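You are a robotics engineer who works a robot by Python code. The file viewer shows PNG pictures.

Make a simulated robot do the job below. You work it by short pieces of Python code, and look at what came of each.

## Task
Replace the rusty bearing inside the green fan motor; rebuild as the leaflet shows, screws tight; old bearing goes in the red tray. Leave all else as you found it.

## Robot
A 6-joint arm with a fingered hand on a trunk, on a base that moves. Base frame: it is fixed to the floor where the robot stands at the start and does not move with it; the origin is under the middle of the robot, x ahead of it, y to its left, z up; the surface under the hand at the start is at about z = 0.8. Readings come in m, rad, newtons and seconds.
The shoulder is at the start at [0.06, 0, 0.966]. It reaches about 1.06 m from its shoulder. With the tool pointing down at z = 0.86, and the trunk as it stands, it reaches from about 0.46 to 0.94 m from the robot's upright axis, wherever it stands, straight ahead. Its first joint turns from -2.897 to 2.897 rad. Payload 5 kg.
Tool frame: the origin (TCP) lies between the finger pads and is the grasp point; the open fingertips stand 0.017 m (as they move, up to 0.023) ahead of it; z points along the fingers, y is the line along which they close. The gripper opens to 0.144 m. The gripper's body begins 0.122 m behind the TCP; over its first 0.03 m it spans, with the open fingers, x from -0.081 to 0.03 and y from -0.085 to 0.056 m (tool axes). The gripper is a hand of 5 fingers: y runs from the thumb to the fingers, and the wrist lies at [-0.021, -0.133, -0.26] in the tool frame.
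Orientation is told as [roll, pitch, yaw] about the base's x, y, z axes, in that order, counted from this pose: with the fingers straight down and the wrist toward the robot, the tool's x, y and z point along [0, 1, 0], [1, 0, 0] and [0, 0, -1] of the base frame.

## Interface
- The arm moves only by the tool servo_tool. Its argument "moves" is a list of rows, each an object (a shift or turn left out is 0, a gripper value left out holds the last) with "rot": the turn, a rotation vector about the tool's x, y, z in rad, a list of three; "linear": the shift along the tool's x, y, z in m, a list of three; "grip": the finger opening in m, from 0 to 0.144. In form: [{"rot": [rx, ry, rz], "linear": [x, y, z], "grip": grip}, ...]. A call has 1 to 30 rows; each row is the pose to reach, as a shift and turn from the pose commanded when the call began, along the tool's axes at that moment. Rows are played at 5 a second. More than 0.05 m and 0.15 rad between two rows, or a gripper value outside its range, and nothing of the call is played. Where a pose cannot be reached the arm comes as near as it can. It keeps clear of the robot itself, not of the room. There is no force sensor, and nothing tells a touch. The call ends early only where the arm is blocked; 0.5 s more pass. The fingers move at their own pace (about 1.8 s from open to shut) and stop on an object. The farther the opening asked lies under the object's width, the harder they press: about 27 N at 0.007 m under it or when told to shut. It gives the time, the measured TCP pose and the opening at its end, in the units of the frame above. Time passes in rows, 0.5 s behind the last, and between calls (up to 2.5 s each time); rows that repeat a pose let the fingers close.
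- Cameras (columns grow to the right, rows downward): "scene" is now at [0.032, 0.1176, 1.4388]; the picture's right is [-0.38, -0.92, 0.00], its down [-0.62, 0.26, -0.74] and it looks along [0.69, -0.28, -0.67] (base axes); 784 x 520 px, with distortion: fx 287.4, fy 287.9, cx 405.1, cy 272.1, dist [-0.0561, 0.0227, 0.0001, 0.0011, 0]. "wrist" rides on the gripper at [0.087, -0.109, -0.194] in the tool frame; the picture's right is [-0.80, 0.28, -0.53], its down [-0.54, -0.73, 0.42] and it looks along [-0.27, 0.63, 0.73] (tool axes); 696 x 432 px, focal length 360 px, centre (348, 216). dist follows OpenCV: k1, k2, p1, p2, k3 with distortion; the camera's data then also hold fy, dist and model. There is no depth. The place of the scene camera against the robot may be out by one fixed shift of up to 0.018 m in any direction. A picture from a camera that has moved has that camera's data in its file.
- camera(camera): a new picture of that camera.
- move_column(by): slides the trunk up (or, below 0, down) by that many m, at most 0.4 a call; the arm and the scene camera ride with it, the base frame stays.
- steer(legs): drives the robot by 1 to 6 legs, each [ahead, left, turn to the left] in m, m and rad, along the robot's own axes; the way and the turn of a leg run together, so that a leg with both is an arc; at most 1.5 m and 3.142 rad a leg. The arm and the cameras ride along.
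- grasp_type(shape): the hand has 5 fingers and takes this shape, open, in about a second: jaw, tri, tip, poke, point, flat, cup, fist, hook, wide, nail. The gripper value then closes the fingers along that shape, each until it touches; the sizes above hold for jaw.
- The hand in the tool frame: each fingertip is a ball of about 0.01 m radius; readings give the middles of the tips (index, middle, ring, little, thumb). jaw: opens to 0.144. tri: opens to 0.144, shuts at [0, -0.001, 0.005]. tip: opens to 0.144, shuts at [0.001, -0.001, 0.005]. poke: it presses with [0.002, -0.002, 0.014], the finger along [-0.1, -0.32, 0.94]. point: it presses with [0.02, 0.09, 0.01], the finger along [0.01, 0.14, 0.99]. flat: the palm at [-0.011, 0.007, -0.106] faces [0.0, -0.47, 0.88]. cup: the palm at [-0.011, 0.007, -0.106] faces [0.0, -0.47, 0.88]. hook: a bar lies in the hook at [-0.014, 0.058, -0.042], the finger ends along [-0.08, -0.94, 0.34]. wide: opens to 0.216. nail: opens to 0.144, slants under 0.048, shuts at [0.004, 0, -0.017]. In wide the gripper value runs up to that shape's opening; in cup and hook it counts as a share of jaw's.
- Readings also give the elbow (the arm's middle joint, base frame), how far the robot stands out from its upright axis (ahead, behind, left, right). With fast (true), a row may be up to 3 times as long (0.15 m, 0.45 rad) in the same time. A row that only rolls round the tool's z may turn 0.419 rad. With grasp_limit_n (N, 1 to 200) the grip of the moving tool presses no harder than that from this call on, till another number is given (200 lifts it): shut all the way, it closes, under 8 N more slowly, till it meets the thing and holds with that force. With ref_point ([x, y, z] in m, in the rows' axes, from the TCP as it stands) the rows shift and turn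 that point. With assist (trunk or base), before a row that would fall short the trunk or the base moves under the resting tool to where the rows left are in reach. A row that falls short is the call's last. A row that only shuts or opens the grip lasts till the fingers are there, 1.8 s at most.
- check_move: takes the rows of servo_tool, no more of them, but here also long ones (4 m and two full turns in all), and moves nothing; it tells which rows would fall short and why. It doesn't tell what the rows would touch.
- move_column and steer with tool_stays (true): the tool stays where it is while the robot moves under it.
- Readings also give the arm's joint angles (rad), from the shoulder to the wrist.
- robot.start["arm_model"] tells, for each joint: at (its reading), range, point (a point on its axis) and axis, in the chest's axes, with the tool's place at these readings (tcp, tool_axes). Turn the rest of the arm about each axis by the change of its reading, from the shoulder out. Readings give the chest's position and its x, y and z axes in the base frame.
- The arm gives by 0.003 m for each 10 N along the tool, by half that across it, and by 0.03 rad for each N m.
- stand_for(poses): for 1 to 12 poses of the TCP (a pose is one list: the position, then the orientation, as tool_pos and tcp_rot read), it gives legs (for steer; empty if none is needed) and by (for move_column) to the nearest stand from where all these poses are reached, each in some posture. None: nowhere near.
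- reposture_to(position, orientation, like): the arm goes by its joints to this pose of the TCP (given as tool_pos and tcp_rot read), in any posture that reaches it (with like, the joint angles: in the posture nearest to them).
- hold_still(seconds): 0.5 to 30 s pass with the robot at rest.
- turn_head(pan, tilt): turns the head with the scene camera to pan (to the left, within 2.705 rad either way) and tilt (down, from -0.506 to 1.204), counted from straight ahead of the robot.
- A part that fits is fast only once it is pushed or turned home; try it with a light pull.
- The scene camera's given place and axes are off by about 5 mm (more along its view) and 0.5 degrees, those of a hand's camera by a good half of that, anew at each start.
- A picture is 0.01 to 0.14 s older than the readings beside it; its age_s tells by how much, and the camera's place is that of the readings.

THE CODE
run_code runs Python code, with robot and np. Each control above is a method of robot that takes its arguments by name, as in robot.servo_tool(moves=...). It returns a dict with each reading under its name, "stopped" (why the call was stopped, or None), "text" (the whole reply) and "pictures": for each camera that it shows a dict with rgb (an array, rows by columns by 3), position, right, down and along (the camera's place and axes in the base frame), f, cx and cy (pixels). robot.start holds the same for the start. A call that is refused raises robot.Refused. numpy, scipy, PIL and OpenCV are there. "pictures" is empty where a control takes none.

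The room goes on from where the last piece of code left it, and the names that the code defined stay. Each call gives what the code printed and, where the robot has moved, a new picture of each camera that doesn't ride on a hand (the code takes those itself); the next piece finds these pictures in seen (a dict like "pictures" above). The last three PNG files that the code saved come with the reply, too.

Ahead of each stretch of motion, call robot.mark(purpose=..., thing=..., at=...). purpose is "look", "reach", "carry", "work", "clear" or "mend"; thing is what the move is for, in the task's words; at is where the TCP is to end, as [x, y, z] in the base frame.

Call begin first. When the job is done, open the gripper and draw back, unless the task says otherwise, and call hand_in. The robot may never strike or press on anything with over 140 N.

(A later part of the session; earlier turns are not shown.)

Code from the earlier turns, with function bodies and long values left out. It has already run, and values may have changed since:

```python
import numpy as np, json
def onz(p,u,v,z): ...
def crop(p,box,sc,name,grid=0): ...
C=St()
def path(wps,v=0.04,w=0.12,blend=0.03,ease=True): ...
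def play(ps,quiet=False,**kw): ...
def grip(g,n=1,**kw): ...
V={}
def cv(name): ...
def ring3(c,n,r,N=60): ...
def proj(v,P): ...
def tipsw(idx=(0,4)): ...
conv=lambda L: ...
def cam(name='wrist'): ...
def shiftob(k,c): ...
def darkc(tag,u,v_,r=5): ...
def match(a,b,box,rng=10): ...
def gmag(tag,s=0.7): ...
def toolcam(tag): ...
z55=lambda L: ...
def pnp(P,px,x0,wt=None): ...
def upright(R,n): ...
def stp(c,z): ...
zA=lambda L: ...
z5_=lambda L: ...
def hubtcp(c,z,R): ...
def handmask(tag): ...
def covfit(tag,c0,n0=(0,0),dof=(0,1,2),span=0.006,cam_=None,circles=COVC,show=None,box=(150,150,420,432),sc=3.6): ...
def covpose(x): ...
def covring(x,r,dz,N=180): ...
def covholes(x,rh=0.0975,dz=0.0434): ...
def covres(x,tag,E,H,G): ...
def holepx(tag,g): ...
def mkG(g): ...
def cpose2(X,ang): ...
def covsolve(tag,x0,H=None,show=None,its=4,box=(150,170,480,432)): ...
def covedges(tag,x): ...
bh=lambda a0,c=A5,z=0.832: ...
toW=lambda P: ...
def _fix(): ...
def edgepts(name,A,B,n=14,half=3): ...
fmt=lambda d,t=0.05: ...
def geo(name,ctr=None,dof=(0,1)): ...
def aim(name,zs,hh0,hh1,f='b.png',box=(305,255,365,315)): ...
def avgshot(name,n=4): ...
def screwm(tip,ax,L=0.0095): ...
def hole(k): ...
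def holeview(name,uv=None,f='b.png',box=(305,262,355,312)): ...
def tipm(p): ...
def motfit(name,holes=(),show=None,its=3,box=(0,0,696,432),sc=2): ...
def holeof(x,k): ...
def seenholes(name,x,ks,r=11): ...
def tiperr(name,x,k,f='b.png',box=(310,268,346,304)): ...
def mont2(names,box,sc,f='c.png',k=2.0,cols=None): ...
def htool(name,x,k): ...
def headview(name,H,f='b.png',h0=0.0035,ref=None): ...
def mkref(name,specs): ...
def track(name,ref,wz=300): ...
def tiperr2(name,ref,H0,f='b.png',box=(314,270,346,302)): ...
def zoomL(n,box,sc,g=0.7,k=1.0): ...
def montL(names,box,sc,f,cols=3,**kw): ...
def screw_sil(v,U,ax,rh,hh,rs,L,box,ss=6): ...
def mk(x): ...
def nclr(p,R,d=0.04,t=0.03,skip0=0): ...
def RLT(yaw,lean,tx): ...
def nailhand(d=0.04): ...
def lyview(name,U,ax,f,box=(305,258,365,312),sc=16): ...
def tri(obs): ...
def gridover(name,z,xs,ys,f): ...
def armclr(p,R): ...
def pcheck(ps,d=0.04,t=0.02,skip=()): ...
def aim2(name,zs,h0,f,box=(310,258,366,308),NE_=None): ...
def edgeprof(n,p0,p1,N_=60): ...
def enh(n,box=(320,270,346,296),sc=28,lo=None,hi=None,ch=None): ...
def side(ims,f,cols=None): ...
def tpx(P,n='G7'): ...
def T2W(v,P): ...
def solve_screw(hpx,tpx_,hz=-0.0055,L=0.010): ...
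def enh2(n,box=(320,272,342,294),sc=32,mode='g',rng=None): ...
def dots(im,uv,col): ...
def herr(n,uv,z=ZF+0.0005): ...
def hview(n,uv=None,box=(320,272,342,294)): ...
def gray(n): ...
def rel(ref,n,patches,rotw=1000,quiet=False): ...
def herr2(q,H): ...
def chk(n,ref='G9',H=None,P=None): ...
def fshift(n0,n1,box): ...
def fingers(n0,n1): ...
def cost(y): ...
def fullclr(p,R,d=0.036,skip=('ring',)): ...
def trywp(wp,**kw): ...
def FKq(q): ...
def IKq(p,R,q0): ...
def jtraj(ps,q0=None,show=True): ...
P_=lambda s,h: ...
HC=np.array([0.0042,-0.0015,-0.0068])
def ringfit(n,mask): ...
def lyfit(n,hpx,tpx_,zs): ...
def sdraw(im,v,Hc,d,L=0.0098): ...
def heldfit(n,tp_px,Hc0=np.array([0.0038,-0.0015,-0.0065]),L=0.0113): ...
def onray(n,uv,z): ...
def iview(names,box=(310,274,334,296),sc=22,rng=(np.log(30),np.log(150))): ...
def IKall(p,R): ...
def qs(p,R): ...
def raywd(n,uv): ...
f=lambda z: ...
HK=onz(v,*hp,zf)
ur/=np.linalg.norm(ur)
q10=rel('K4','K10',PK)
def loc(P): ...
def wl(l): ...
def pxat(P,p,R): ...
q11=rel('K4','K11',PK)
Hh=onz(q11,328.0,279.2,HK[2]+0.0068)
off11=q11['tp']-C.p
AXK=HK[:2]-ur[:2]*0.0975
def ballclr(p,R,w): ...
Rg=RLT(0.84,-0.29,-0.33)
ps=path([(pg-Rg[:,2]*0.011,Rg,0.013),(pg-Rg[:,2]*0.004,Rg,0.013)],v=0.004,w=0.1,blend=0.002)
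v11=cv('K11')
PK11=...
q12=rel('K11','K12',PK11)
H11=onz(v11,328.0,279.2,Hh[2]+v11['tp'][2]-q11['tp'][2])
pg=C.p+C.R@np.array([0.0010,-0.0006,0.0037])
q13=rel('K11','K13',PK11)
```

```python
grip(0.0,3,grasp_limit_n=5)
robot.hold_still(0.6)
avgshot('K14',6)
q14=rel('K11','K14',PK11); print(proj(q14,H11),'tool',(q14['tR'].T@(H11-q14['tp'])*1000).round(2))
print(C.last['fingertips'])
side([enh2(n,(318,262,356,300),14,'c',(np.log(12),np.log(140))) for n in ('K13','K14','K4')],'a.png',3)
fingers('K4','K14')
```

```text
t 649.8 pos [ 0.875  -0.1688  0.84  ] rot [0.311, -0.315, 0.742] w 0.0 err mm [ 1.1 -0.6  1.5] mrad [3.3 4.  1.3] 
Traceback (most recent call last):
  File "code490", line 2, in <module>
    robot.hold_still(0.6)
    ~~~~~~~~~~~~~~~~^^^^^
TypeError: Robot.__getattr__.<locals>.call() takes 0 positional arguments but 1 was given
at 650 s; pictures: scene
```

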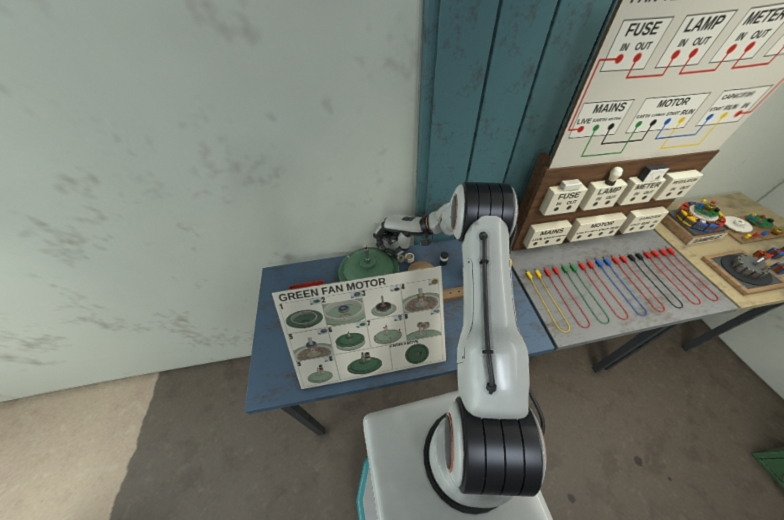

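```python
avgshot('K14',6)
q14=rel('K11','K14',PK11); print(proj(q14,H11),'tool',(q14['tR'].T@(H11-q14['tp'])*1000).round(2))
print(C.last['fingertips'])
side([enh2(n,(318,262,356,300),14,'c',(np.log(12),np.log(140))) for n in ('K13','K14','K4')],'a.png',3)
fingers('K4','K14')
```

```text
K14 corr mm [ 0.31 -0.09  0.15] mrad [ 1.6  1.4 -0.2] patch res [0.39, 0.28, 0.52, 0.27, 0.33, 0.3, 0.21, 0.29, 0.5, 0.37, 0.98, 0.46, 0.24]
[[337.8195 284.7854]] tool [ 4.53 -1.17 -5.62]
[[0.0058, 0.0059, -0.0167], [-0.0127, -0.0068, -0.0759], [-0.035, -0.0088, -0.0855], [-0.051, -0.0107, -0.094], [0.003, -0.0105, -0.0194]]
K4 K14 index [-3.98  0.47] thumb [-2.05 -3.53]
at 650 s; pictures: a.png
```

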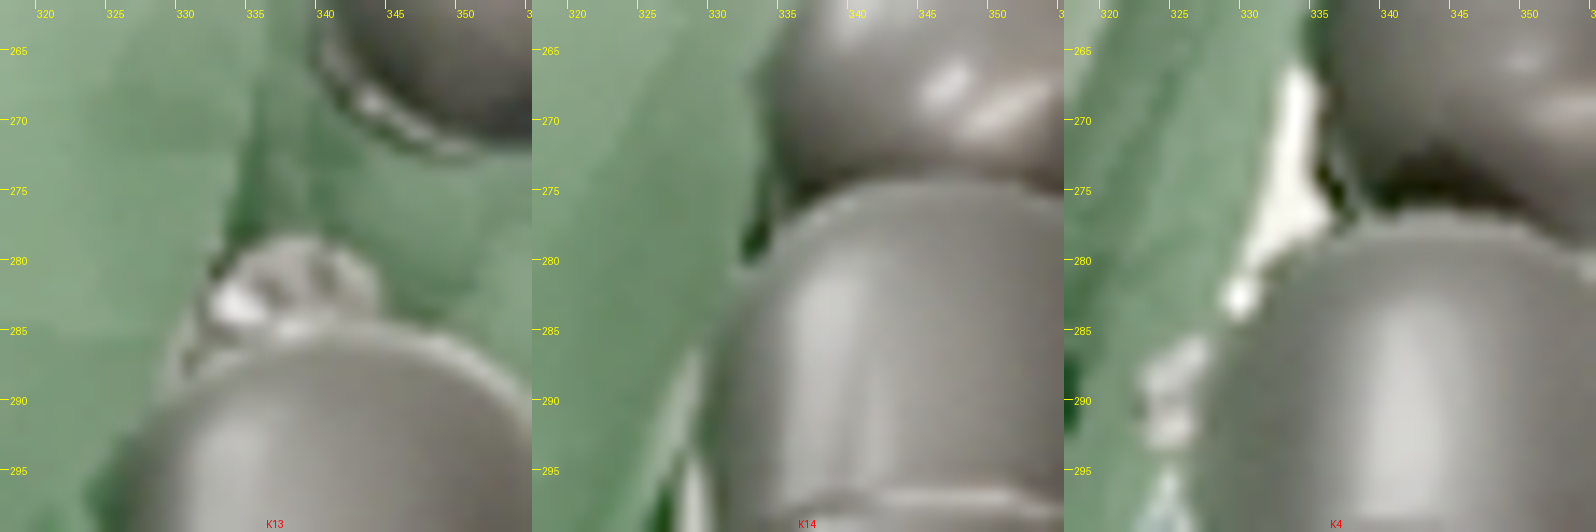

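```python
p1=C.p+0.003*np.array([0,0,1.])+0.001*ur; p2=C.p+np.array([0,0,0.022])+0.001*ur
ps=path([(p1,Rg,0.0),(p2,RLT(0.8,-0.15,-0.25),0.0)],v=0.005,w=0.06,blend=0.002)
print(pcheck(ps,0.012))
play(ps)
avgshot('K15',6)
print(C.last['fingertips'])
crop(V['K15'],(270,240,390,340),9,'a.png',20)
fingers('K4','K15')
```

```text
6 {'wall': (0.007, [0.874, -0.169, 0.841]), 'dome': (0.001, [0.874, -0.169, 0.841])} every row is in reach
({'wall': (0.007, [0.874, -0.169, 0.841]), 'dome': (0.001, [0.874, -0.169, 0.841])}, 'every row is in reach')
t 651.5 pos [ 0.8752 -0.1683  0.8617] rot [0.161, -0.245, 0.761] w 0.0 err mm [0.7 0.6 1.2] mrad [2.9 5.7 0.7] 
[[0.0054, 0.006, -0.0172], [-0.0128, -0.0037, -0.0808], [-0.0365, -0.0068, -0.0904], [-0.0521, -0.0079, -0.0976], [0.003, -0.0105, -0.0194]]
K4 K15 index [-2.6   1.58] thumb [-1.33 -3.27]
at 652 s; pictures: scene, a.png
```

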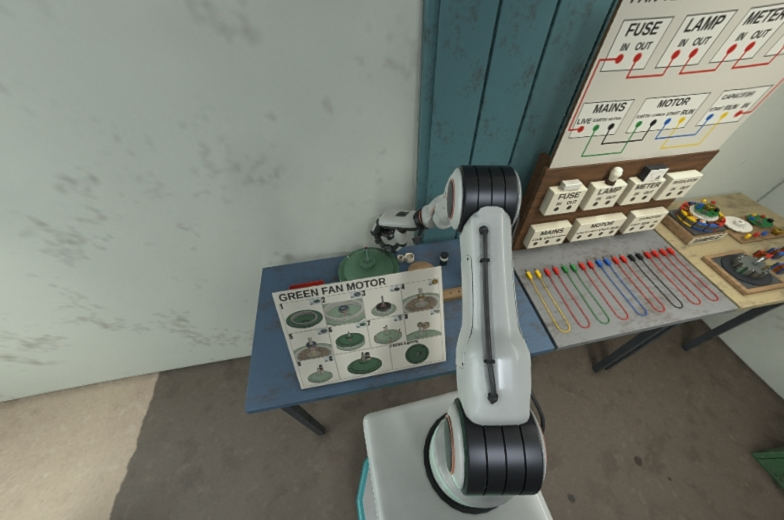

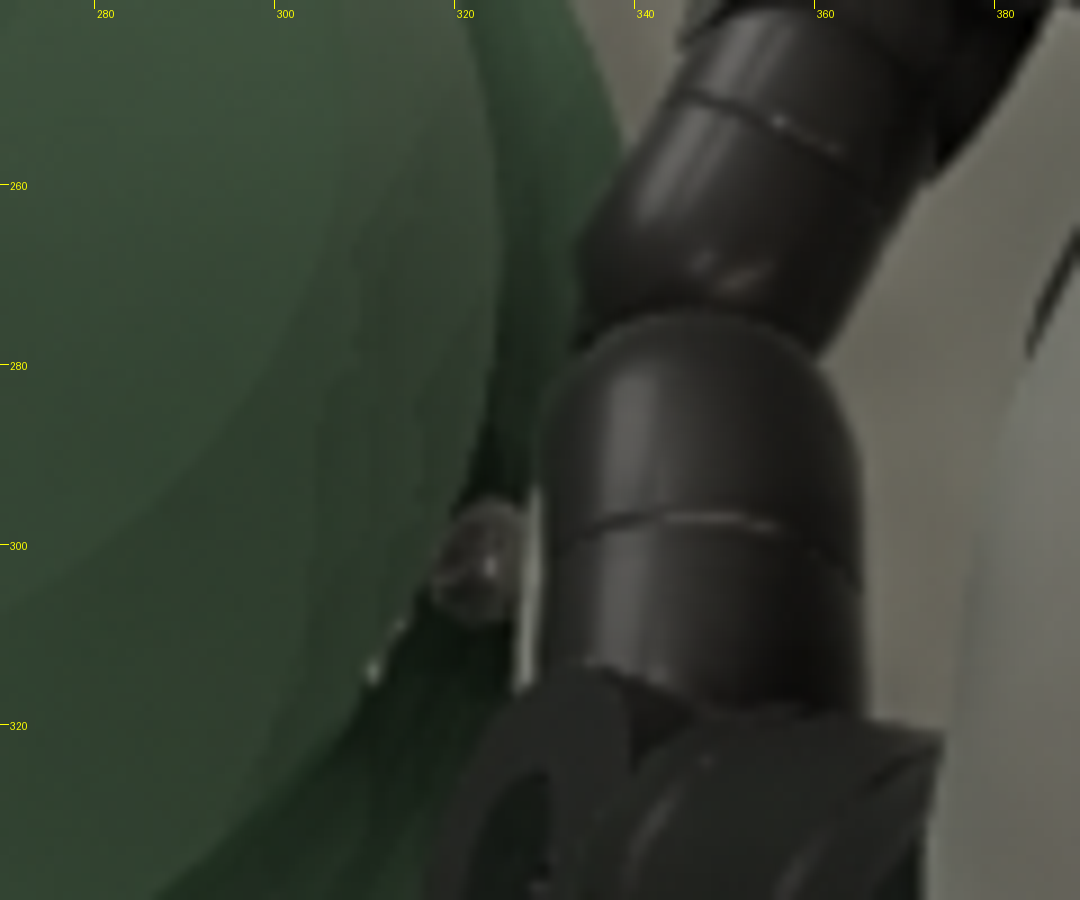

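```python
v=V['K11']
ps=path([(v['cp'],v['cR'],0.02)],v=0.005,w=0.06)
print(pcheck(ps,0.02))
play(ps+[ps[-1]])
avgshot('K16',8)
q16=rel('K11','K16',PK11)
H11h=HK+(v11['tp']-q11['tp']); h=proj(q16,H11h)[0]; print(h,proj(v11,H11h))
side([enh2(n,(316,264,350,298),16,'c',(np.log(12),np.log(140))) for n in ('K11','K16')],'a.png',2)
```

```text
5 {'wall': (0.013, [0.873, -0.174, 0.856]), 'dome': (0.012, [0.871, -0.18, 0.85])} every row is in reach
({'wall': (0.013, [0.873, -0.174, 0.856]), 'dome': (0.012, [0.871, -0.18, 0.85])}, 'every row is in reach')
t 653.1 pos [ 0.8714 -0.1811  0.8493] rot [0.282, -0.318, 0.71] w 0.0204 err mm [0.7 0.2 0.9] mrad [-1.6 -1.9  0.3] 
K16 corr mm [ 0.08 -0.74  0.  ] mrad [ 2.7 -0.6  0.3] patch res [0.29, 0.35, 0.37, 0.18, 0.24, 0.4, 0.19, 0.14, 0.27, 0.39, 0.44, 0.53, 0.29]
[332.6426 285.1134] [[334.188  286.7004]]
at 653 s; pictures: scene, a.png
```

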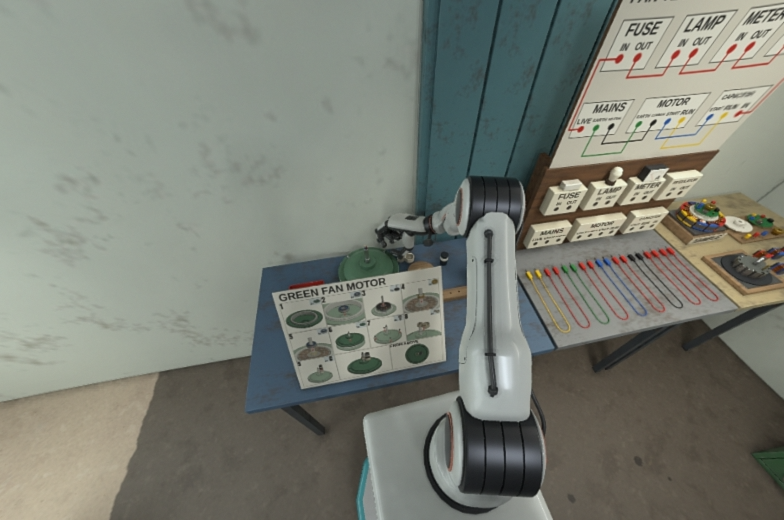

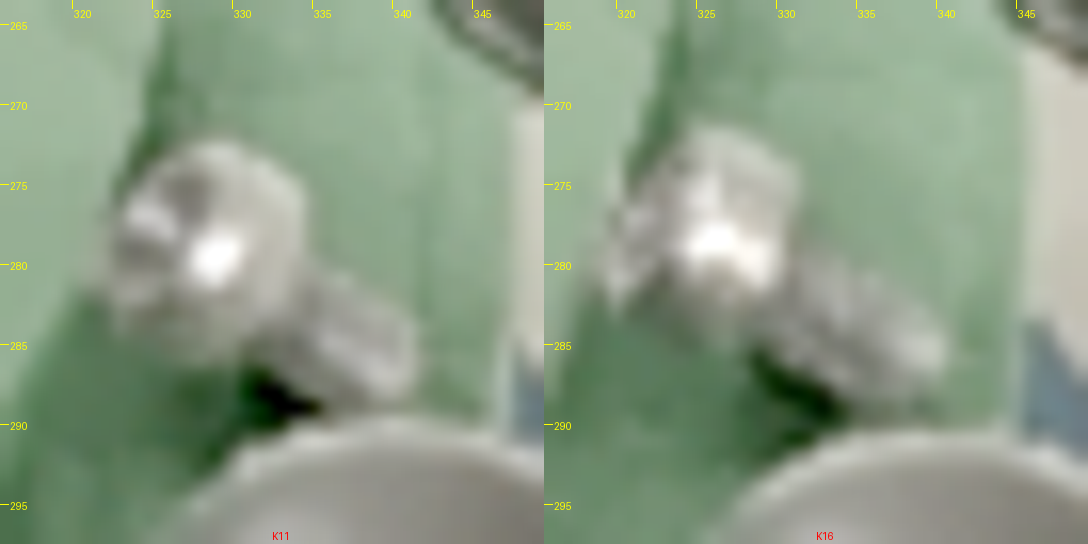

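```python
def loc11(P): return loc(P-H11h+HK)
def wl11(l): return wl(l)-HK+H11h
for z in (4.0,4.65,5.5): print('head',loc11(onz(q16,325.5,278.3,H11h[2]+z/1000)).round(1))
for z in (1,1.5,2.5): print('tip',loc11(onz(q16,338.2,285.8,H11h[2]+z/1000)).round(1))
ims=[]
for Hl,Tl in (((-7.6,-0.9,4.7),(3.4,0.8,1.9)),((-7.8,-1.3,5.0),(3.2,0.3,2.2))):
    Hc_=wl11(Hl); d=wl11(Tl)-Hc_; print(np.linalg.norm(d)); d/=np.linalg.norm(d)
    im=enh2('K16',(316,266,346,296),18,'c',(np.log(12),np.log(140))); sdraw(im,q16,Hc_,d,0.0094); dots(im,proj(q16,ring3(H11h,np.array([0,0,1.]),0.003,24)),(255,255,0)); ims.append(im)
side(ims,'a.png',2)
print([k for k in V.keys()][-200:])
```

```text
head [-6.6 -0.6  4. ]
head [-6.7 -1.3  4.7]
head [-6.8 -2.2  5.5]
tip [3.7 0.4 1. ]
tip [ 3.6 -0.1  1.5]
tip [ 3.4 -1.2  2.5]
0.01147736903649962
0.01146298390472568
['j3', 'j4', 'l0', 'l1', 'l2', 'l3', 'o0', 'o1', 'o2', 'o3', 'o4', 'o5', 'o6', 'o7', 'o8', 'o9', 'o10', 'o11', 'q0', 'q1', 'q2', 'q3', 'q4', 'q5', 'q6', 'q7', 'q8', 'u0', 'u1', 'u2', 'u3', 'u4', 'u5', 'u6', 'u7', 'w0', 'w1', 'w2', 'w3', 'w4', 'w5', 'w6', 'w7', 'w8', 'w9', 'x0', 'x1', 'x2', 'x3', 'x4', 'x5', 'x6', 'x7', 'y0', 'y1', 'y2', 'y3', 'y4', 'y5', 'z0', 'z1', 'z2', 'z3', 'z4', 'z5', 'z6', 'z7', 'z8', 'z9', 'z10', 'z11', 'z12', 'A0', 'A1', 'A2', 'A3', 'A4', 'A5', 'A6', 'A7', 'A8', 'A9', 'B0', 'B1', 'B2', 'B3', 'B4', 'B5', 'C0', 'C1', 'C2', 'C3', 'C4', 'C5', 'C6', 'C7', 'C8', 'D0', 'D1', 'D2', 'D3', 'D3b', 'D4', 'D5', 'D6', 'D7', 'D8', 'D9', 'D10', 'D11', 'D12', 'D13', 'E0', 'E1', 'E2', 'E3', 'E4', 'E5', 'E6', 'E7', 'E8', 'E9', 'E10', 'E10b', 'E11', 'E12', 'E13', 'E14', 'F0', 'F1', 'F2', 'F3', 'F4', 'F5', 'F6', 'G0', 'G1', 'G2', 'G3', 'G4', 'G5', 'G6', 'G7', 'G8', 'G9', 'G10', 'G11', 'G12', 'G13', 'G14', 'G15', 'H0', 'H1', 'H2', 'H3', 'H4',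 'H5', 'H6', 'H7', 'H8', 'H9', 'H10', 'H11', 'H12', 'H13', 'H14', 'I0', 'I1', 'I2', 'I3', 'I4', 'I5', 'I6', 'J0', 'J1', 'J2', 'J3', 'J4', 'J5', 'J6', 'J7', 'J8', 'J9', 'K0', 'K1', 'K2', 'K3', 'K4', 'K5', 'K6', 'K7', 'K8', 'K9', 'K10', 'K11', 'K12', 'K13', 'K14', 'K15', 'K16']
at 653 s; pictures: a.png
```

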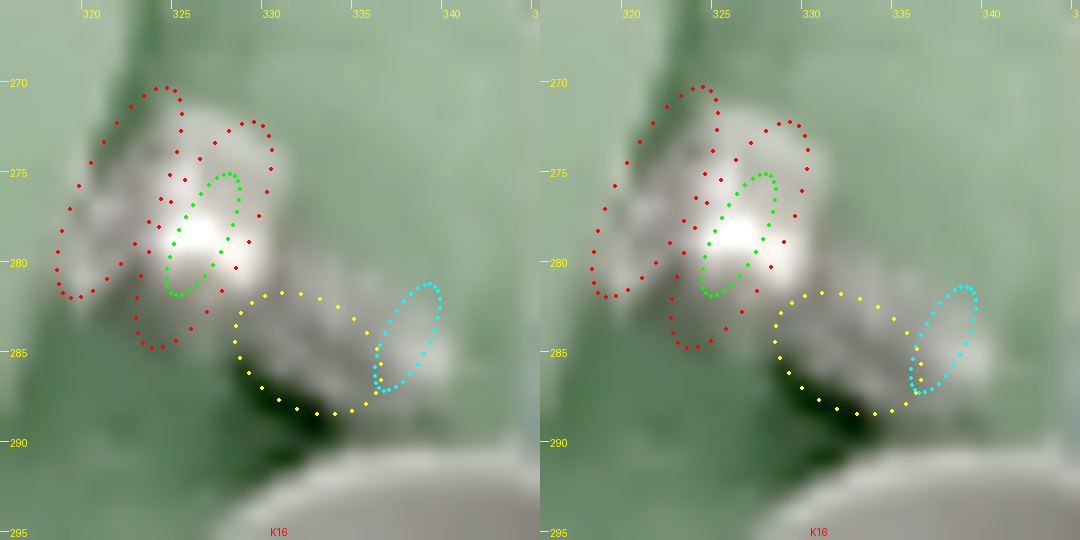

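```python
HK_,AXK_=HK.copy(),AXK.copy()
dK=H11h-HK
Rs_=RLT(0.81,0.03,-0.06)
S0=wl11((-1.0,-0.9,0)); NEc=np.array([0.0042,-0.0015,-0.0025])
ps_=S0-Rs_@NEc
print(ps_,ballclr(ps_-dK,Rs_,0.0),ballclr(ps_-dK,Rs_,0.012),nclr(ps_,Rs_,0.02))
off16=q16['tp']-C.p; print(off16*1000)
robot.mark(purpose='mend',thing='last cover screw',at=(ps_-off16).tolist())
ps=path([(ps_-off16+[0,0,0.014],Rs_,0.014),(ps_-off16+[0,0,0.005],Rs_,0.014)],v=0.005,w=0.1,blend=0.002)
print(pcheck(ps,0.02))
```

```text
[ 0.8792 -0.1736  0.8378] [0.1, 4.5, 2.0, 4.8] [0.6, 4.8, 3.1, 4.4] {'wall': (0.01, 25), 'dome': (-0.0, 0), 'table': (0.052, 5)}
[ 0.2046 -0.5394  0.8557]
7 {'wall': (0.009, [0.878, -0.174, 0.851]), 'dome': (0.002, [0.879, -0.173, 0.842])} every row is in reach
({'wall': (0.009, [0.878, -0.174, 0.851]), 'dome': (0.002, [0.879, -0.173, 0.842])}, 'every row is in reach')
at 653 s; pictures: scene
```

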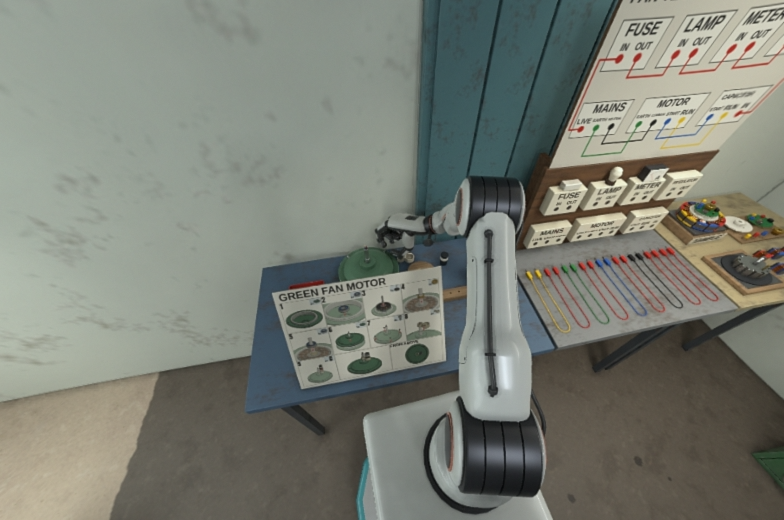

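```python
play(ps)
avgshot('K17',6)
PK17=[(57,172,0.846,8),(90,353,0.846,10),(228,87,0.943,9),(213,158,0.9,10),(208,186,0.8802,12),(170,195,0.874,10),(245,205,0.874,10),(150,395,0.839,10),(300,245,0.856,10),(35,240,0.85,10),(230,350,0.845,10)]
q17=rel('K10','K17',[(40,76,0.846,8),(56,355,0.846,12),(290,92,0.943,10),(240,155,0.9,10),(222,168,0.8802,12),(172,160,0.874,10),(240,215,0.874,10),(150,408,0.839,10),(60,150,0.86,10),(200,352,0.85,10),(130,20,0.81,10)])
v10=cv('K10'); H10=HK+(v10['tp']-q10['tp']); print('hole',proj(q17,H10),(q17['tR'].T@(H10-q17['tp'])*1000).round(2))
Hc17=wl((-7,-1.3,4.7))-HK+H10; T17=wl((3.8,-0.5,2.0))-HK+H10; d=(T17-Hc17)/np.linalg.norm(T17-Hc17)
im=enh2('K17',(312,266,350,300),24,'c',(np.log(12),np.log(140))); sdraw(im,q17,Hc17,d,0.0094); im.save('a.png')
print('head in tool',(q17['tR'].T@(Hc17-q17['tp'])*1000).round(2),'tip',(q17['tR'].T@(T17-q17['tp'])*1000).round(2))
```

```text
t 654.9 pos [ 0.879  -0.1745  0.8428] rot [-0.03, -0.056, 0.813] w 0.0137 err mm [-0.  -1.4  0.9] mrad [-2.8  2.8  1.2] 
K17 corr mm [-0.58 -1.1  -0.55] mrad [ 7.6  9.  -4.2] patch res [0.32, 0.52, 0.45, 0.44, 0.59, 0.46, 0.56, 0.7, 0.4, 0.3, 0.64]
hole [[334.3561 290.1321]] [ 2.36 -1.51  1.98]
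head in tool [ 9.34 -2.06 -2.89] tip [-1.44 -2.16  0.01]
at 655 s; pictures: scene, a.png
```

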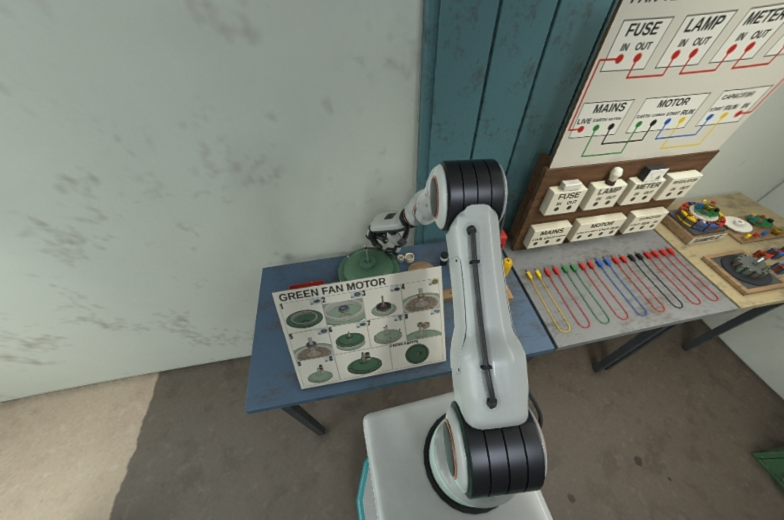

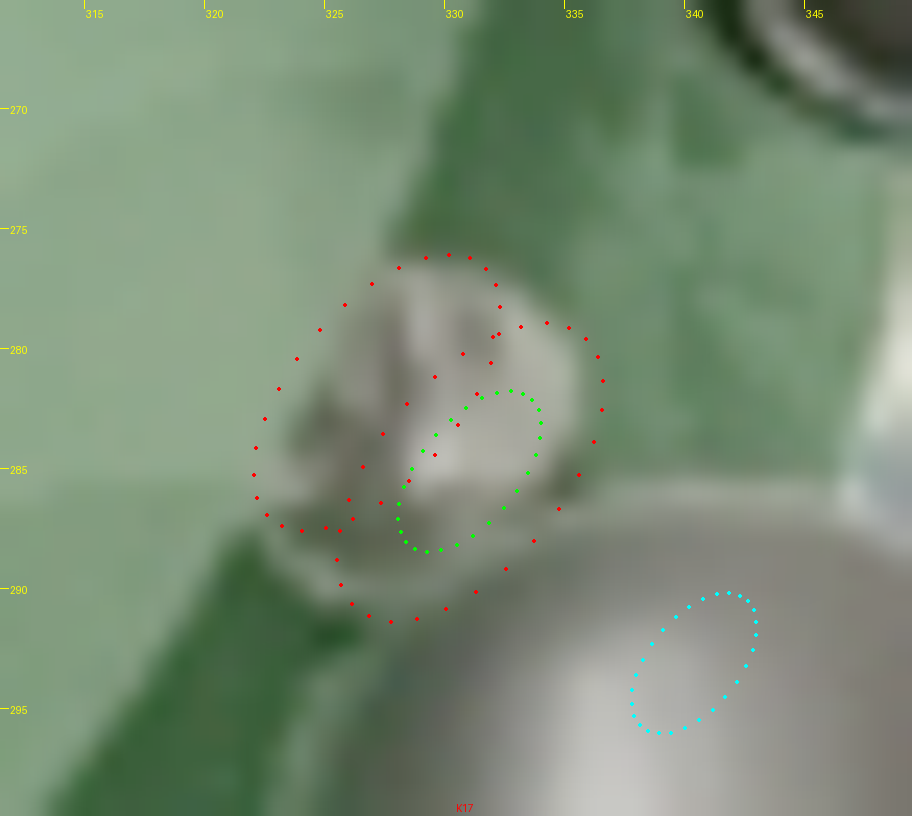

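```python
p1=C.p+C.R@np.array([-0.001,-0.0004,0.0052])
play(path([(p1,C.R,0.014)],v=0.003,ease=False))
avgshot('K18',6)
fingers('K17','K18')
P10=[(40,76,0.846,8),(56,355,0.846,12),(290,92,0.943,10),(240,155,0.9,10),(222,168,0.8802,12),(172,160,0.874,10),(240,215,0.874,10),(150,408,0.839,10),(60,150,0.86,10),(200,352,0.85,10),(130,20,0.81,10)]
def rep(n):
    qq=rel('K10',n,P10); print('hole',proj(qq,H10),(qq['tR'].T@(H10-qq['tp'])*1000).round(2),'head in tool',(qq['tR'].T@(Hc17-qq['tp'])*1000).round(2)); return qq
q18=rep('K18')
im=enh2('K18',(312,266,350,300),24,'c',(np.log(12),np.log(140))); sdraw(im,q18,Hc17,d,0.0094); im.save('a.png')
print(C.last['fingertips'])
```

```text
t 655.6 pos [ 0.8804 -0.1729  0.8374] rot [-0.03, -0.056, 0.813] w 0.0137 err mm [0.6 1.1 0.7] mrad [-2.8  2.8  1.2] 
K17 K18 index [ 0.05 -0.06] thumb [-0.02  0.16]
K18 corr mm [-0.38 -2.18 -0.37] mrad [ 7.  10.  -3.9] patch res [0.32, 0.59, 0.47, 0.51, 0.78, 0.5, 0.69, 0.82, 0.42, 0.34, 0.66]
hole [[337.102  287.0761]] [ 3.21 -1.15 -2.65] head in tool [10.2  -1.7  -7.51]
[[0.0045, 0.0182, -0.0164], [-0.0128, -0.0055, -0.0678], [-0.0359, -0.0095, -0.079], [-0.0513, -0.0122, -0.0877], [0.0033, -0.0175, -0.0182]]
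at 656 s; pictures: scene, a.png
```

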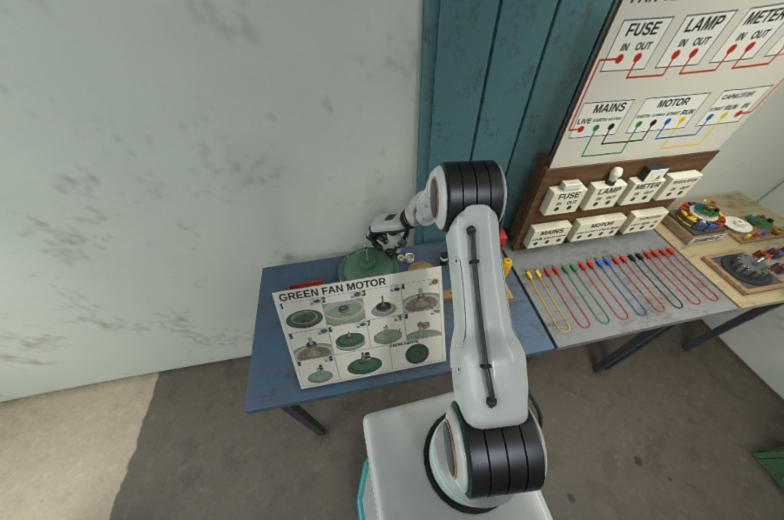

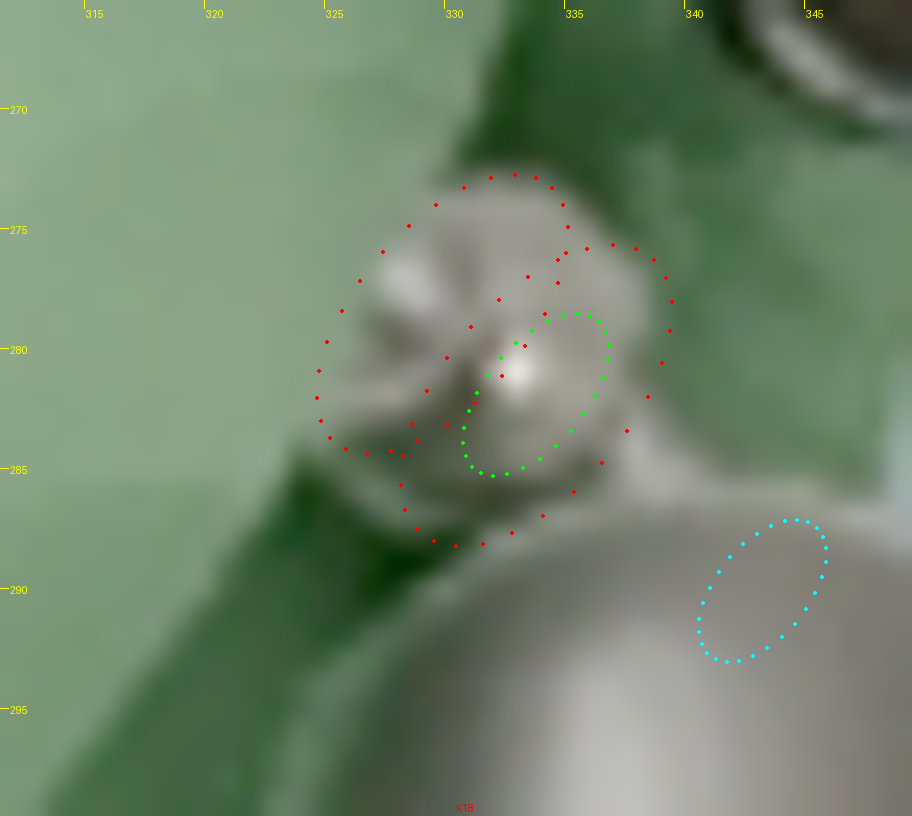

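```python
p1=C.p+C.R@np.array([0,0,0.0015])
play([(p1,C.R,0.014)])
avgshot('K19',6)
fingers('K17','K19'); q19=rep('K19'); print(C.last['fingertips'])
```

```text
t 656.0 pos [ 0.8791 -0.1738  0.8373] rot [-0.03, -0.056, 0.813] w 0.0137 err mm [-0.8  0.1  2.1] mrad [-2.8  2.8  1.2] 
K17 K19 index [ 0.07 -0.07] thumb [-0.1   0.24]
K19 corr mm [ 0.27 -1.09 -1.18] mrad [ 7.1  8.9 -3. ] patch res [0.34, 0.54, 0.38, 0.48, 0.81, 0.57, 0.73, 0.84, 0.43, 0.32, 0.71]
hole [[338.4001 286.4289]] [ 2.84 -0.71 -3.44] head in tool [ 9.82 -1.26 -8.31]
[[0.0045, 0.0182, -0.0164], [-0.0128, -0.0055, -0.0678], [-0.0359, -0.0095, -0.079], [-0.0513, -0.0122, -0.0877], [0.0033, -0.0175, -0.0182]]
at 656 s; pictures: scene
```

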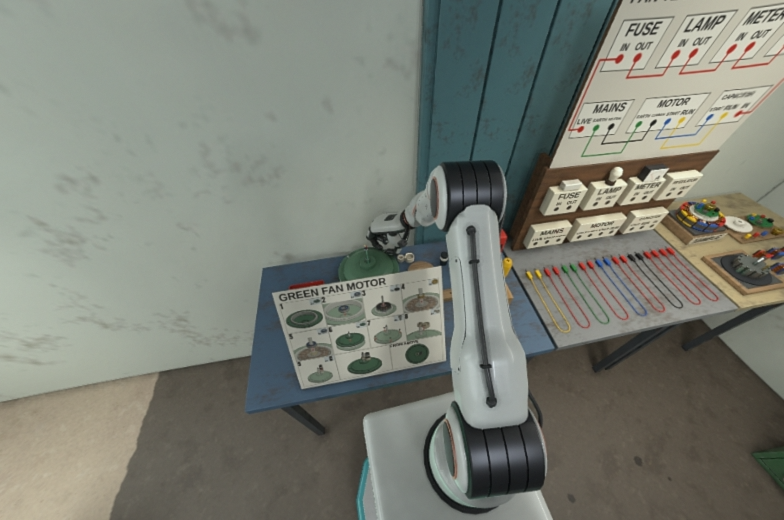

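```python
p1=C.p+C.R@np.array([0,0,0.0016])
play([(p1,C.R,0.014)])
avgshot('K20',6)
fingers('K17','K20'); q20=rep('K20'); print(C.last['fingertips'])
```

```text
t 656.5 pos [ 0.8795 -0.1738  0.834 ] rot [-0.03, -0.056, 0.813] w 0.0137 err mm [-0.5  0.1  0.4] mrad [-2.8  2.8  1.2] 
K17 K20 index [ 0.13 -0.11] thumb [-0.25  0.53]
K20 corr mm [ 0.11 -1.7   0.03] mrad [ 7.4  8.6 -3.6] patch res [0.37, 0.57, 0.44, 0.52, 0.83, 0.48, 0.68, 0.84, 0.43, 0.33, 0.72]
hole [[339.4897 285.1353]] [ 3.5  -0.94 -5.95] head in tool [ 10.49  -1.49 -10.81]
[[0.0045, 0.0182, -0.0164], [-0.0128, -0.0055, -0.0678], [-0.0359, -0.0095, -0.079], [-0.0513, -0.0122, -0.0877], [0.0033, -0.0175, -0.0182]]
at 657 s; pictures: scene
```

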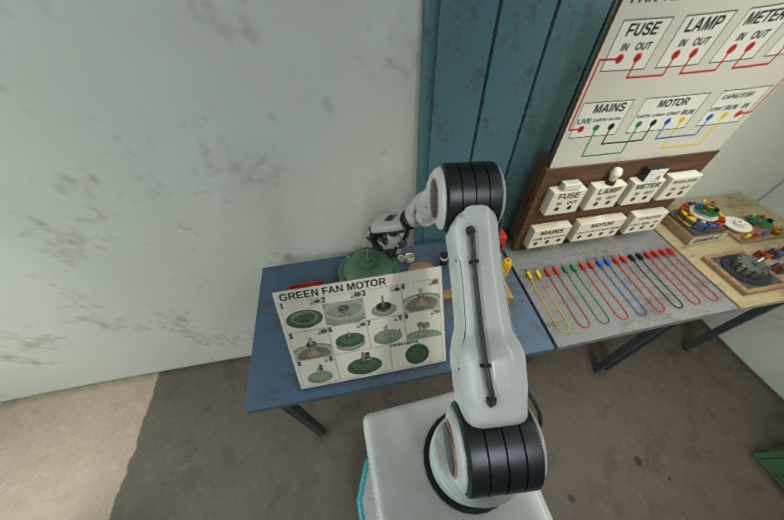

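```python
p1=C.p+C.R@np.array([0,0,0.0013])
play([(p1,C.R,0.014)])
avgshot('K21',6)
fingers('K20','K21'); q21=rep('K21'); print(C.last['fingertips'])
im=enh2('K21',(316,262,354,296),24,'c',(np.log(12),np.log(140))); sdraw(im,q21,Hc17,d,0.0094); im.save('a.png')
```

```text
t 657.0 pos [ 0.8794 -0.1742  0.8336] rot [-0.03, -0.056, 0.813] w 0.0138 err mm [-0.7 -0.3  1.2] mrad [-2.8  2.8  1.2] 
K20 K21 index [ 0.01 -0.  ] thumb [ 0.14 -0.03]
K21 corr mm [ 0.29 -1.3   0.31] mrad [ 7.3  7.1 -3.1] patch res [0.44, 0.63, 0.44, 0.46, 0.83, 0.55, 0.74, 0.87, 0.4, 0.34, 0.69]
hole [[339.5489 285.1312]] [ 3.5  -0.96 -6.04] head in tool [ 10.48  -1.51 -10.91]
[[0.0045, 0.0182, -0.0164], [-0.0128, -0.0055, -0.0678], [-0.0359, -0.0095, -0.079], [-0.0513, -0.0122, -0.0877], [0.0033, -0.0175, -0.0182]]
at 657 s; pictures: scene, a.png
```

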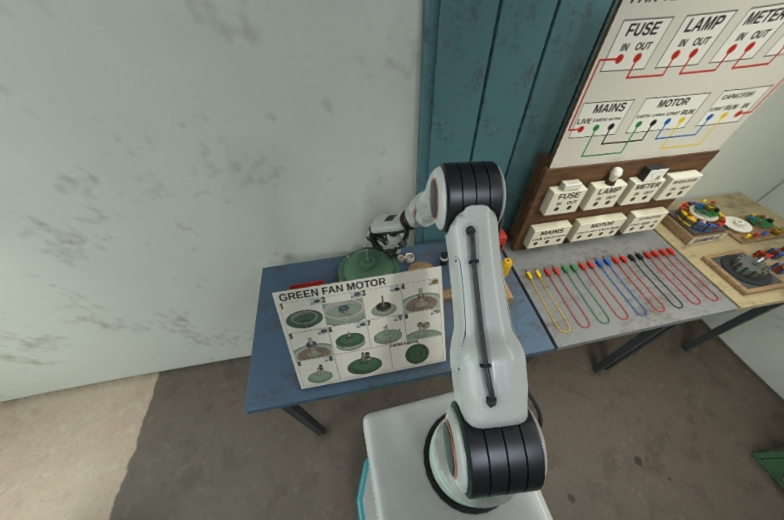

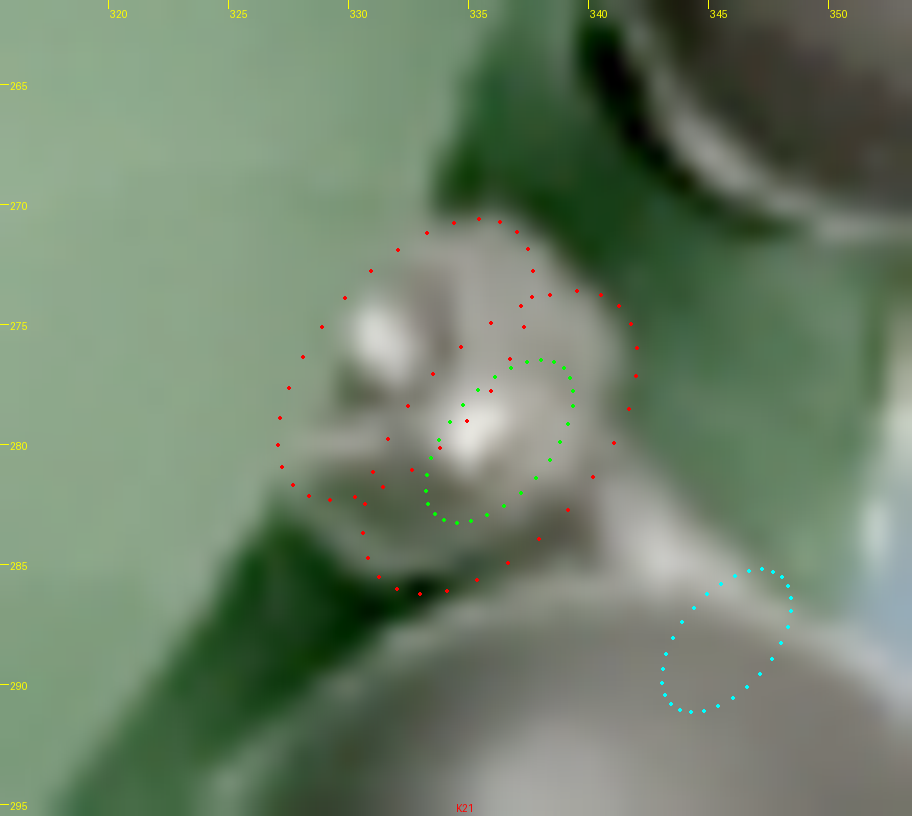

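```python
grip(0.0,3,grasp_limit_n=5)
avgshot('K22',6)
q22=rep('K22'); print(C.last['fingertips']); fingers('K15','K22')
im=enh2('K22',(316,262,354,296),24,'c',(np.log(12),np.log(140))); sdraw(im,q22,Hc17,d,0.0094); im.save('a.png')
```

```text
t 658.1 pos [ 0.8801 -0.1742  0.8338] rot [-0.03, -0.056, 0.813] w 0.0019 err mm [ 0.  -0.3  1.4] mrad [-2.8  2.8  1.2] 
K22 corr mm [-0.1  -1.32 -0.9 ] mrad [ 7.6  7.9 -3.8] patch res [0.41, 0.62, 0.43, 0.49, 0.84, 0.55, 0.7, 0.83, 0.44, 0.27, 0.74]
hole [[340.6954 284.5318]] [ 3.25 -0.64 -6.86] head in tool [ 10.23  -1.19 -11.74]
[[0.0046, 0.0097, -0.0177], [-0.011, -0.006, -0.0708], [-0.0367, -0.0102, -0.0818], [-0.0504, -0.011, -0.0912], [0.0037, -0.0113, -0.0197]]
K15 K22 index [ 3.03 -3.62] thumb [0.95 2.14]
at 658 s; pictures: scene, a.png
```

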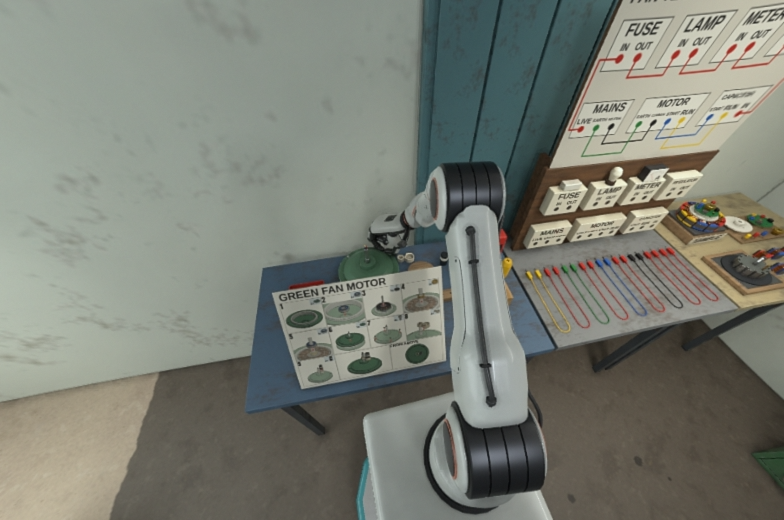

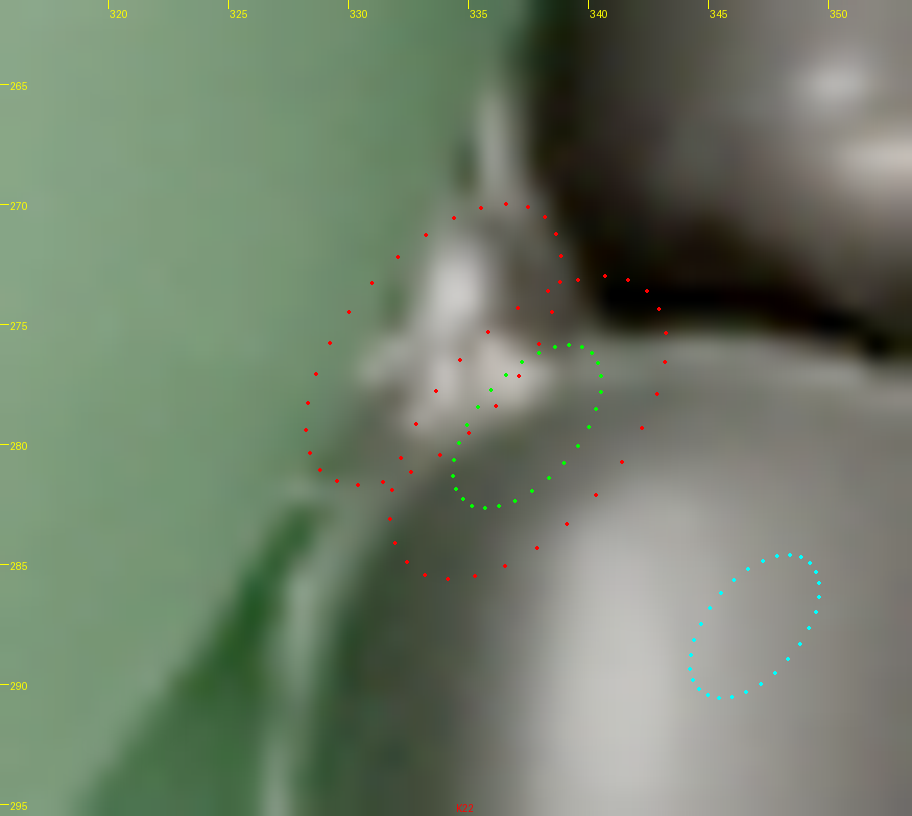

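```python
ps=path([(C.p+[0,0,0.003]+0.0005*ur,C.R,0.0),(C.p+[0,0,0.012]+0.0005*ur,C.R,0.0)],v=0.003,blend=0.001)
play(ps)
avgshot('K23',6)
q23=rep('K23'); print(C.last['fingertips']); fingers('K22','K23')
side([enh2(n,(312,260,356,304),12,'c',(np.log(12),np.log(140))) for n in ('K22','K23')],'a.png',2)
```

```text
t 659.6 pos [ 0.8803 -0.1757  0.8469] rot [-0.03, -0.056, 0.813] w 0.0002 err mm [-0.1 -1.5  2.5] mrad [-2.8  2.8  1.2] 
K23 corr mm [-1.12 -1.01 -2.34] mrad [ 7.   9.2 -3.1] patch res [0.32, 0.5, 0.44, 0.42, 0.53, 0.47, 0.59, 0.75, 0.45, 0.33, 0.62]
hole [[330.4193 288.6406]] [ 4.39 -0.79  4.28] head in tool [11.37 -1.34 -0.59]
[[0.0051, 0.0092, -0.0159], [-0.012, -0.0049, -0.0761], [-0.0351, -0.0092, -0.0868], [-0.0523, -0.0095, -0.0937], [0.002, -0.0109, -0.0185]]
K22 K23 index [-0.28  0.79] thumb [ 0.06 -0.58]
at 660 s; pictures: scene, a.png
```

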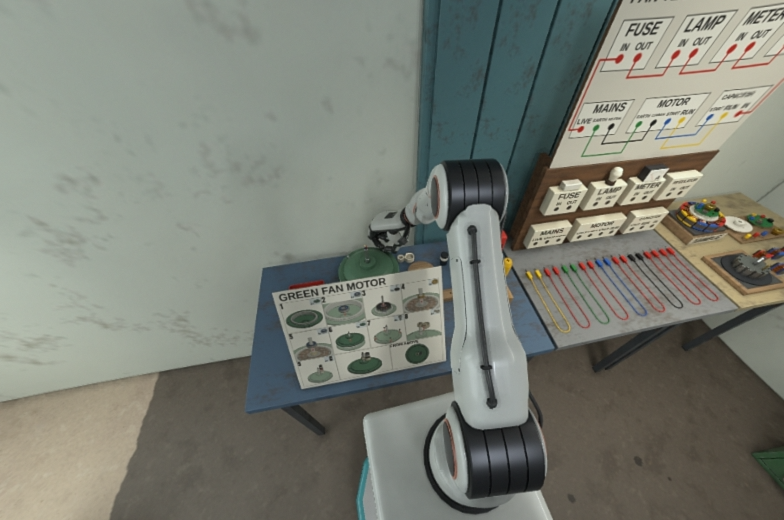

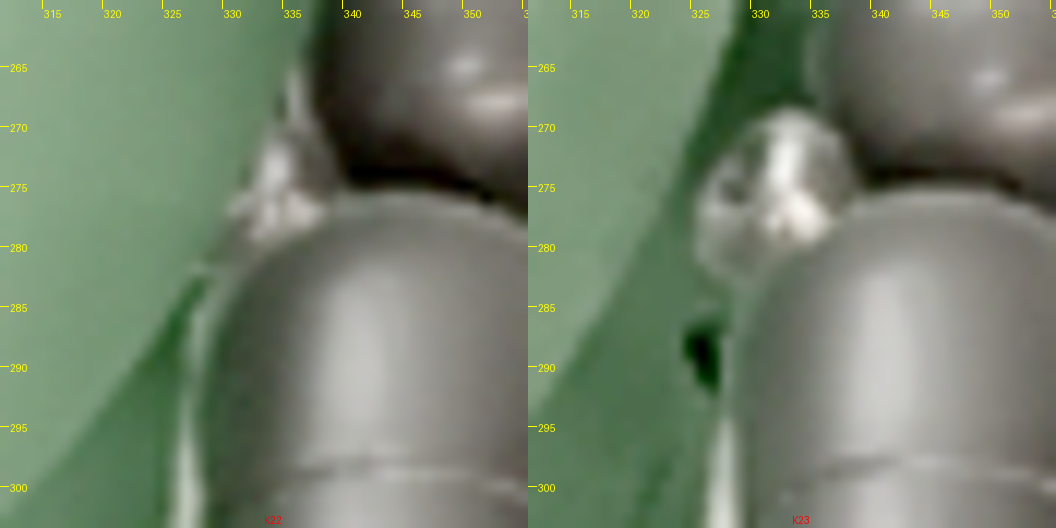

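```python
HD=np.array([0.0123,-0.0013,-0.0118])
ZRING=0.822
Hlay=np.array([0.790,-0.270,ZRING+0.0048])
for l_ in (-0.56,-0.65,-0.72,-0.8):
    for t_ in (0,-0.08):
        R=RLT(0.85,l_,t_); p=Hlay-R@np.array([0.0042,-0.0015,-0.0095]); print(l_,t_,nclr(p,R,0.035,0.025),{a:round(b,3) for a,b in armclr(p,R).items() if b<0.02})
Rl=RLT(-2.29,0.03,-0.06); pl=Hlay-Rl@HD; print(pl,nclr(pl,Rl,0.035,0.03),{a:round(b,3) for a,b in armclr(pl,Rl).items() if b<0.03})
wps=[(np.array([0.872,-0.182,0.872]),RLT(0.7,0.05,0.05),0.0),(np.array([0.845,-0.215,0.885]),RLT(0.0,0.05,0.2),0.0),(np.array([0.81,-0.245,0.88]),RLT(-0.9,0.03,0.18),0.0),(np.array([0.79,-0.26,0.86]),RLT(-1.7,0.03,0.0),0.0),(pl+[0,0,0.014],Rl,0.0)]
ps=path(wps,v=0.012,w=0.12,blend=0.012)
print(pcheck(ps,0.02)); jt=jtraj(ps)
```

```text
-0.56 0 {'wall': (0.017, 25), 'ring': (0.0, 0), 'holder': (0.013, 15), 'table': (0.024, 19)} {'red': 0.016}
-0.56 -0.08 {'wall': (0.02, 25), 'ring': (-0.0, 1), 'holder': (0.016, 15), 'table': (0.025, 19)} {'red': -0.001}
-0.65 0 {'wall': (0.014, 25), 'cap': (0.023, 7), 'ring': (-0.0, 0), 'holder': (0.011, 15), 'table': (0.017, 19)} {'red': 0.009}
-0.65 -0.08 {'wall': (0.018, 25), 'cap': (0.021, 7), 'ring': (-0.001, 1), 'holder': (0.014, 15), 'table': (0.018, 19)} {'red': -0.01}
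-0.72 0 {'wall': (0.011, 25), 'cap': (0.018, 7), 'ring': (-0.0, 0), 'holder': (0.01, 15), 'table': (0.012, 19)} {'red': -0.004}
-0.72 -0.08 {'wall': (0.015, 25), 'cap': (0.017, 7), 'ring': (-0.001, 1), 'holder': (0.012, 11), 'table': (0.012, 19)} {'red': -0.016}
-0.8 0 {'wall': (0.011, 25), 'cap': (0.014, 7), 'ring': (-0.001, 0), 'holder': (0.009, 11), 'table': (0.005, 19)} {'red': -0.015}
-0.8 -0.08 {'wall': (0.014, 25), 'cap': (0.012, 7), 'ring': (-0.002, 1), 'holder': (0.011, 11), 'table': (0.006, 19)} {'red': -0.03}
[ 0.7792 -0.2632  0.8155] {'wall': (0.009, 44), 'dome': (0.009, 6), 'ring': (-0.0, 1), 'holder': (0.027, 5), 'table': (0.029, 5)} {}
29 {'wall': (0.008, [0.779, -0.263, 0.829]), 'dome': (0.01, [0.879, -0.176, 0.85]), 'ring': (0.014, [0.779, -0.263, 0.829])} every row is in reach
({'wall': (0.008, [0.779, -0.263, 0.829]), 'dome': (0.01, [0.879, -0.176, 0.85]), 'ring': (0.014, [0.779, -0.263, 0.829])}, 'every row is in reach')
end [-0.09  1.1   0.    1.11 -1.02  1.81  1.96] min|q5| 0.39 max step [0.02 0.05 0.   0.08 0.22 0.1  0.31] q4 range -1.06 0.94 q6 range -2.06 1.96
at 660 s; pictures: scene
```

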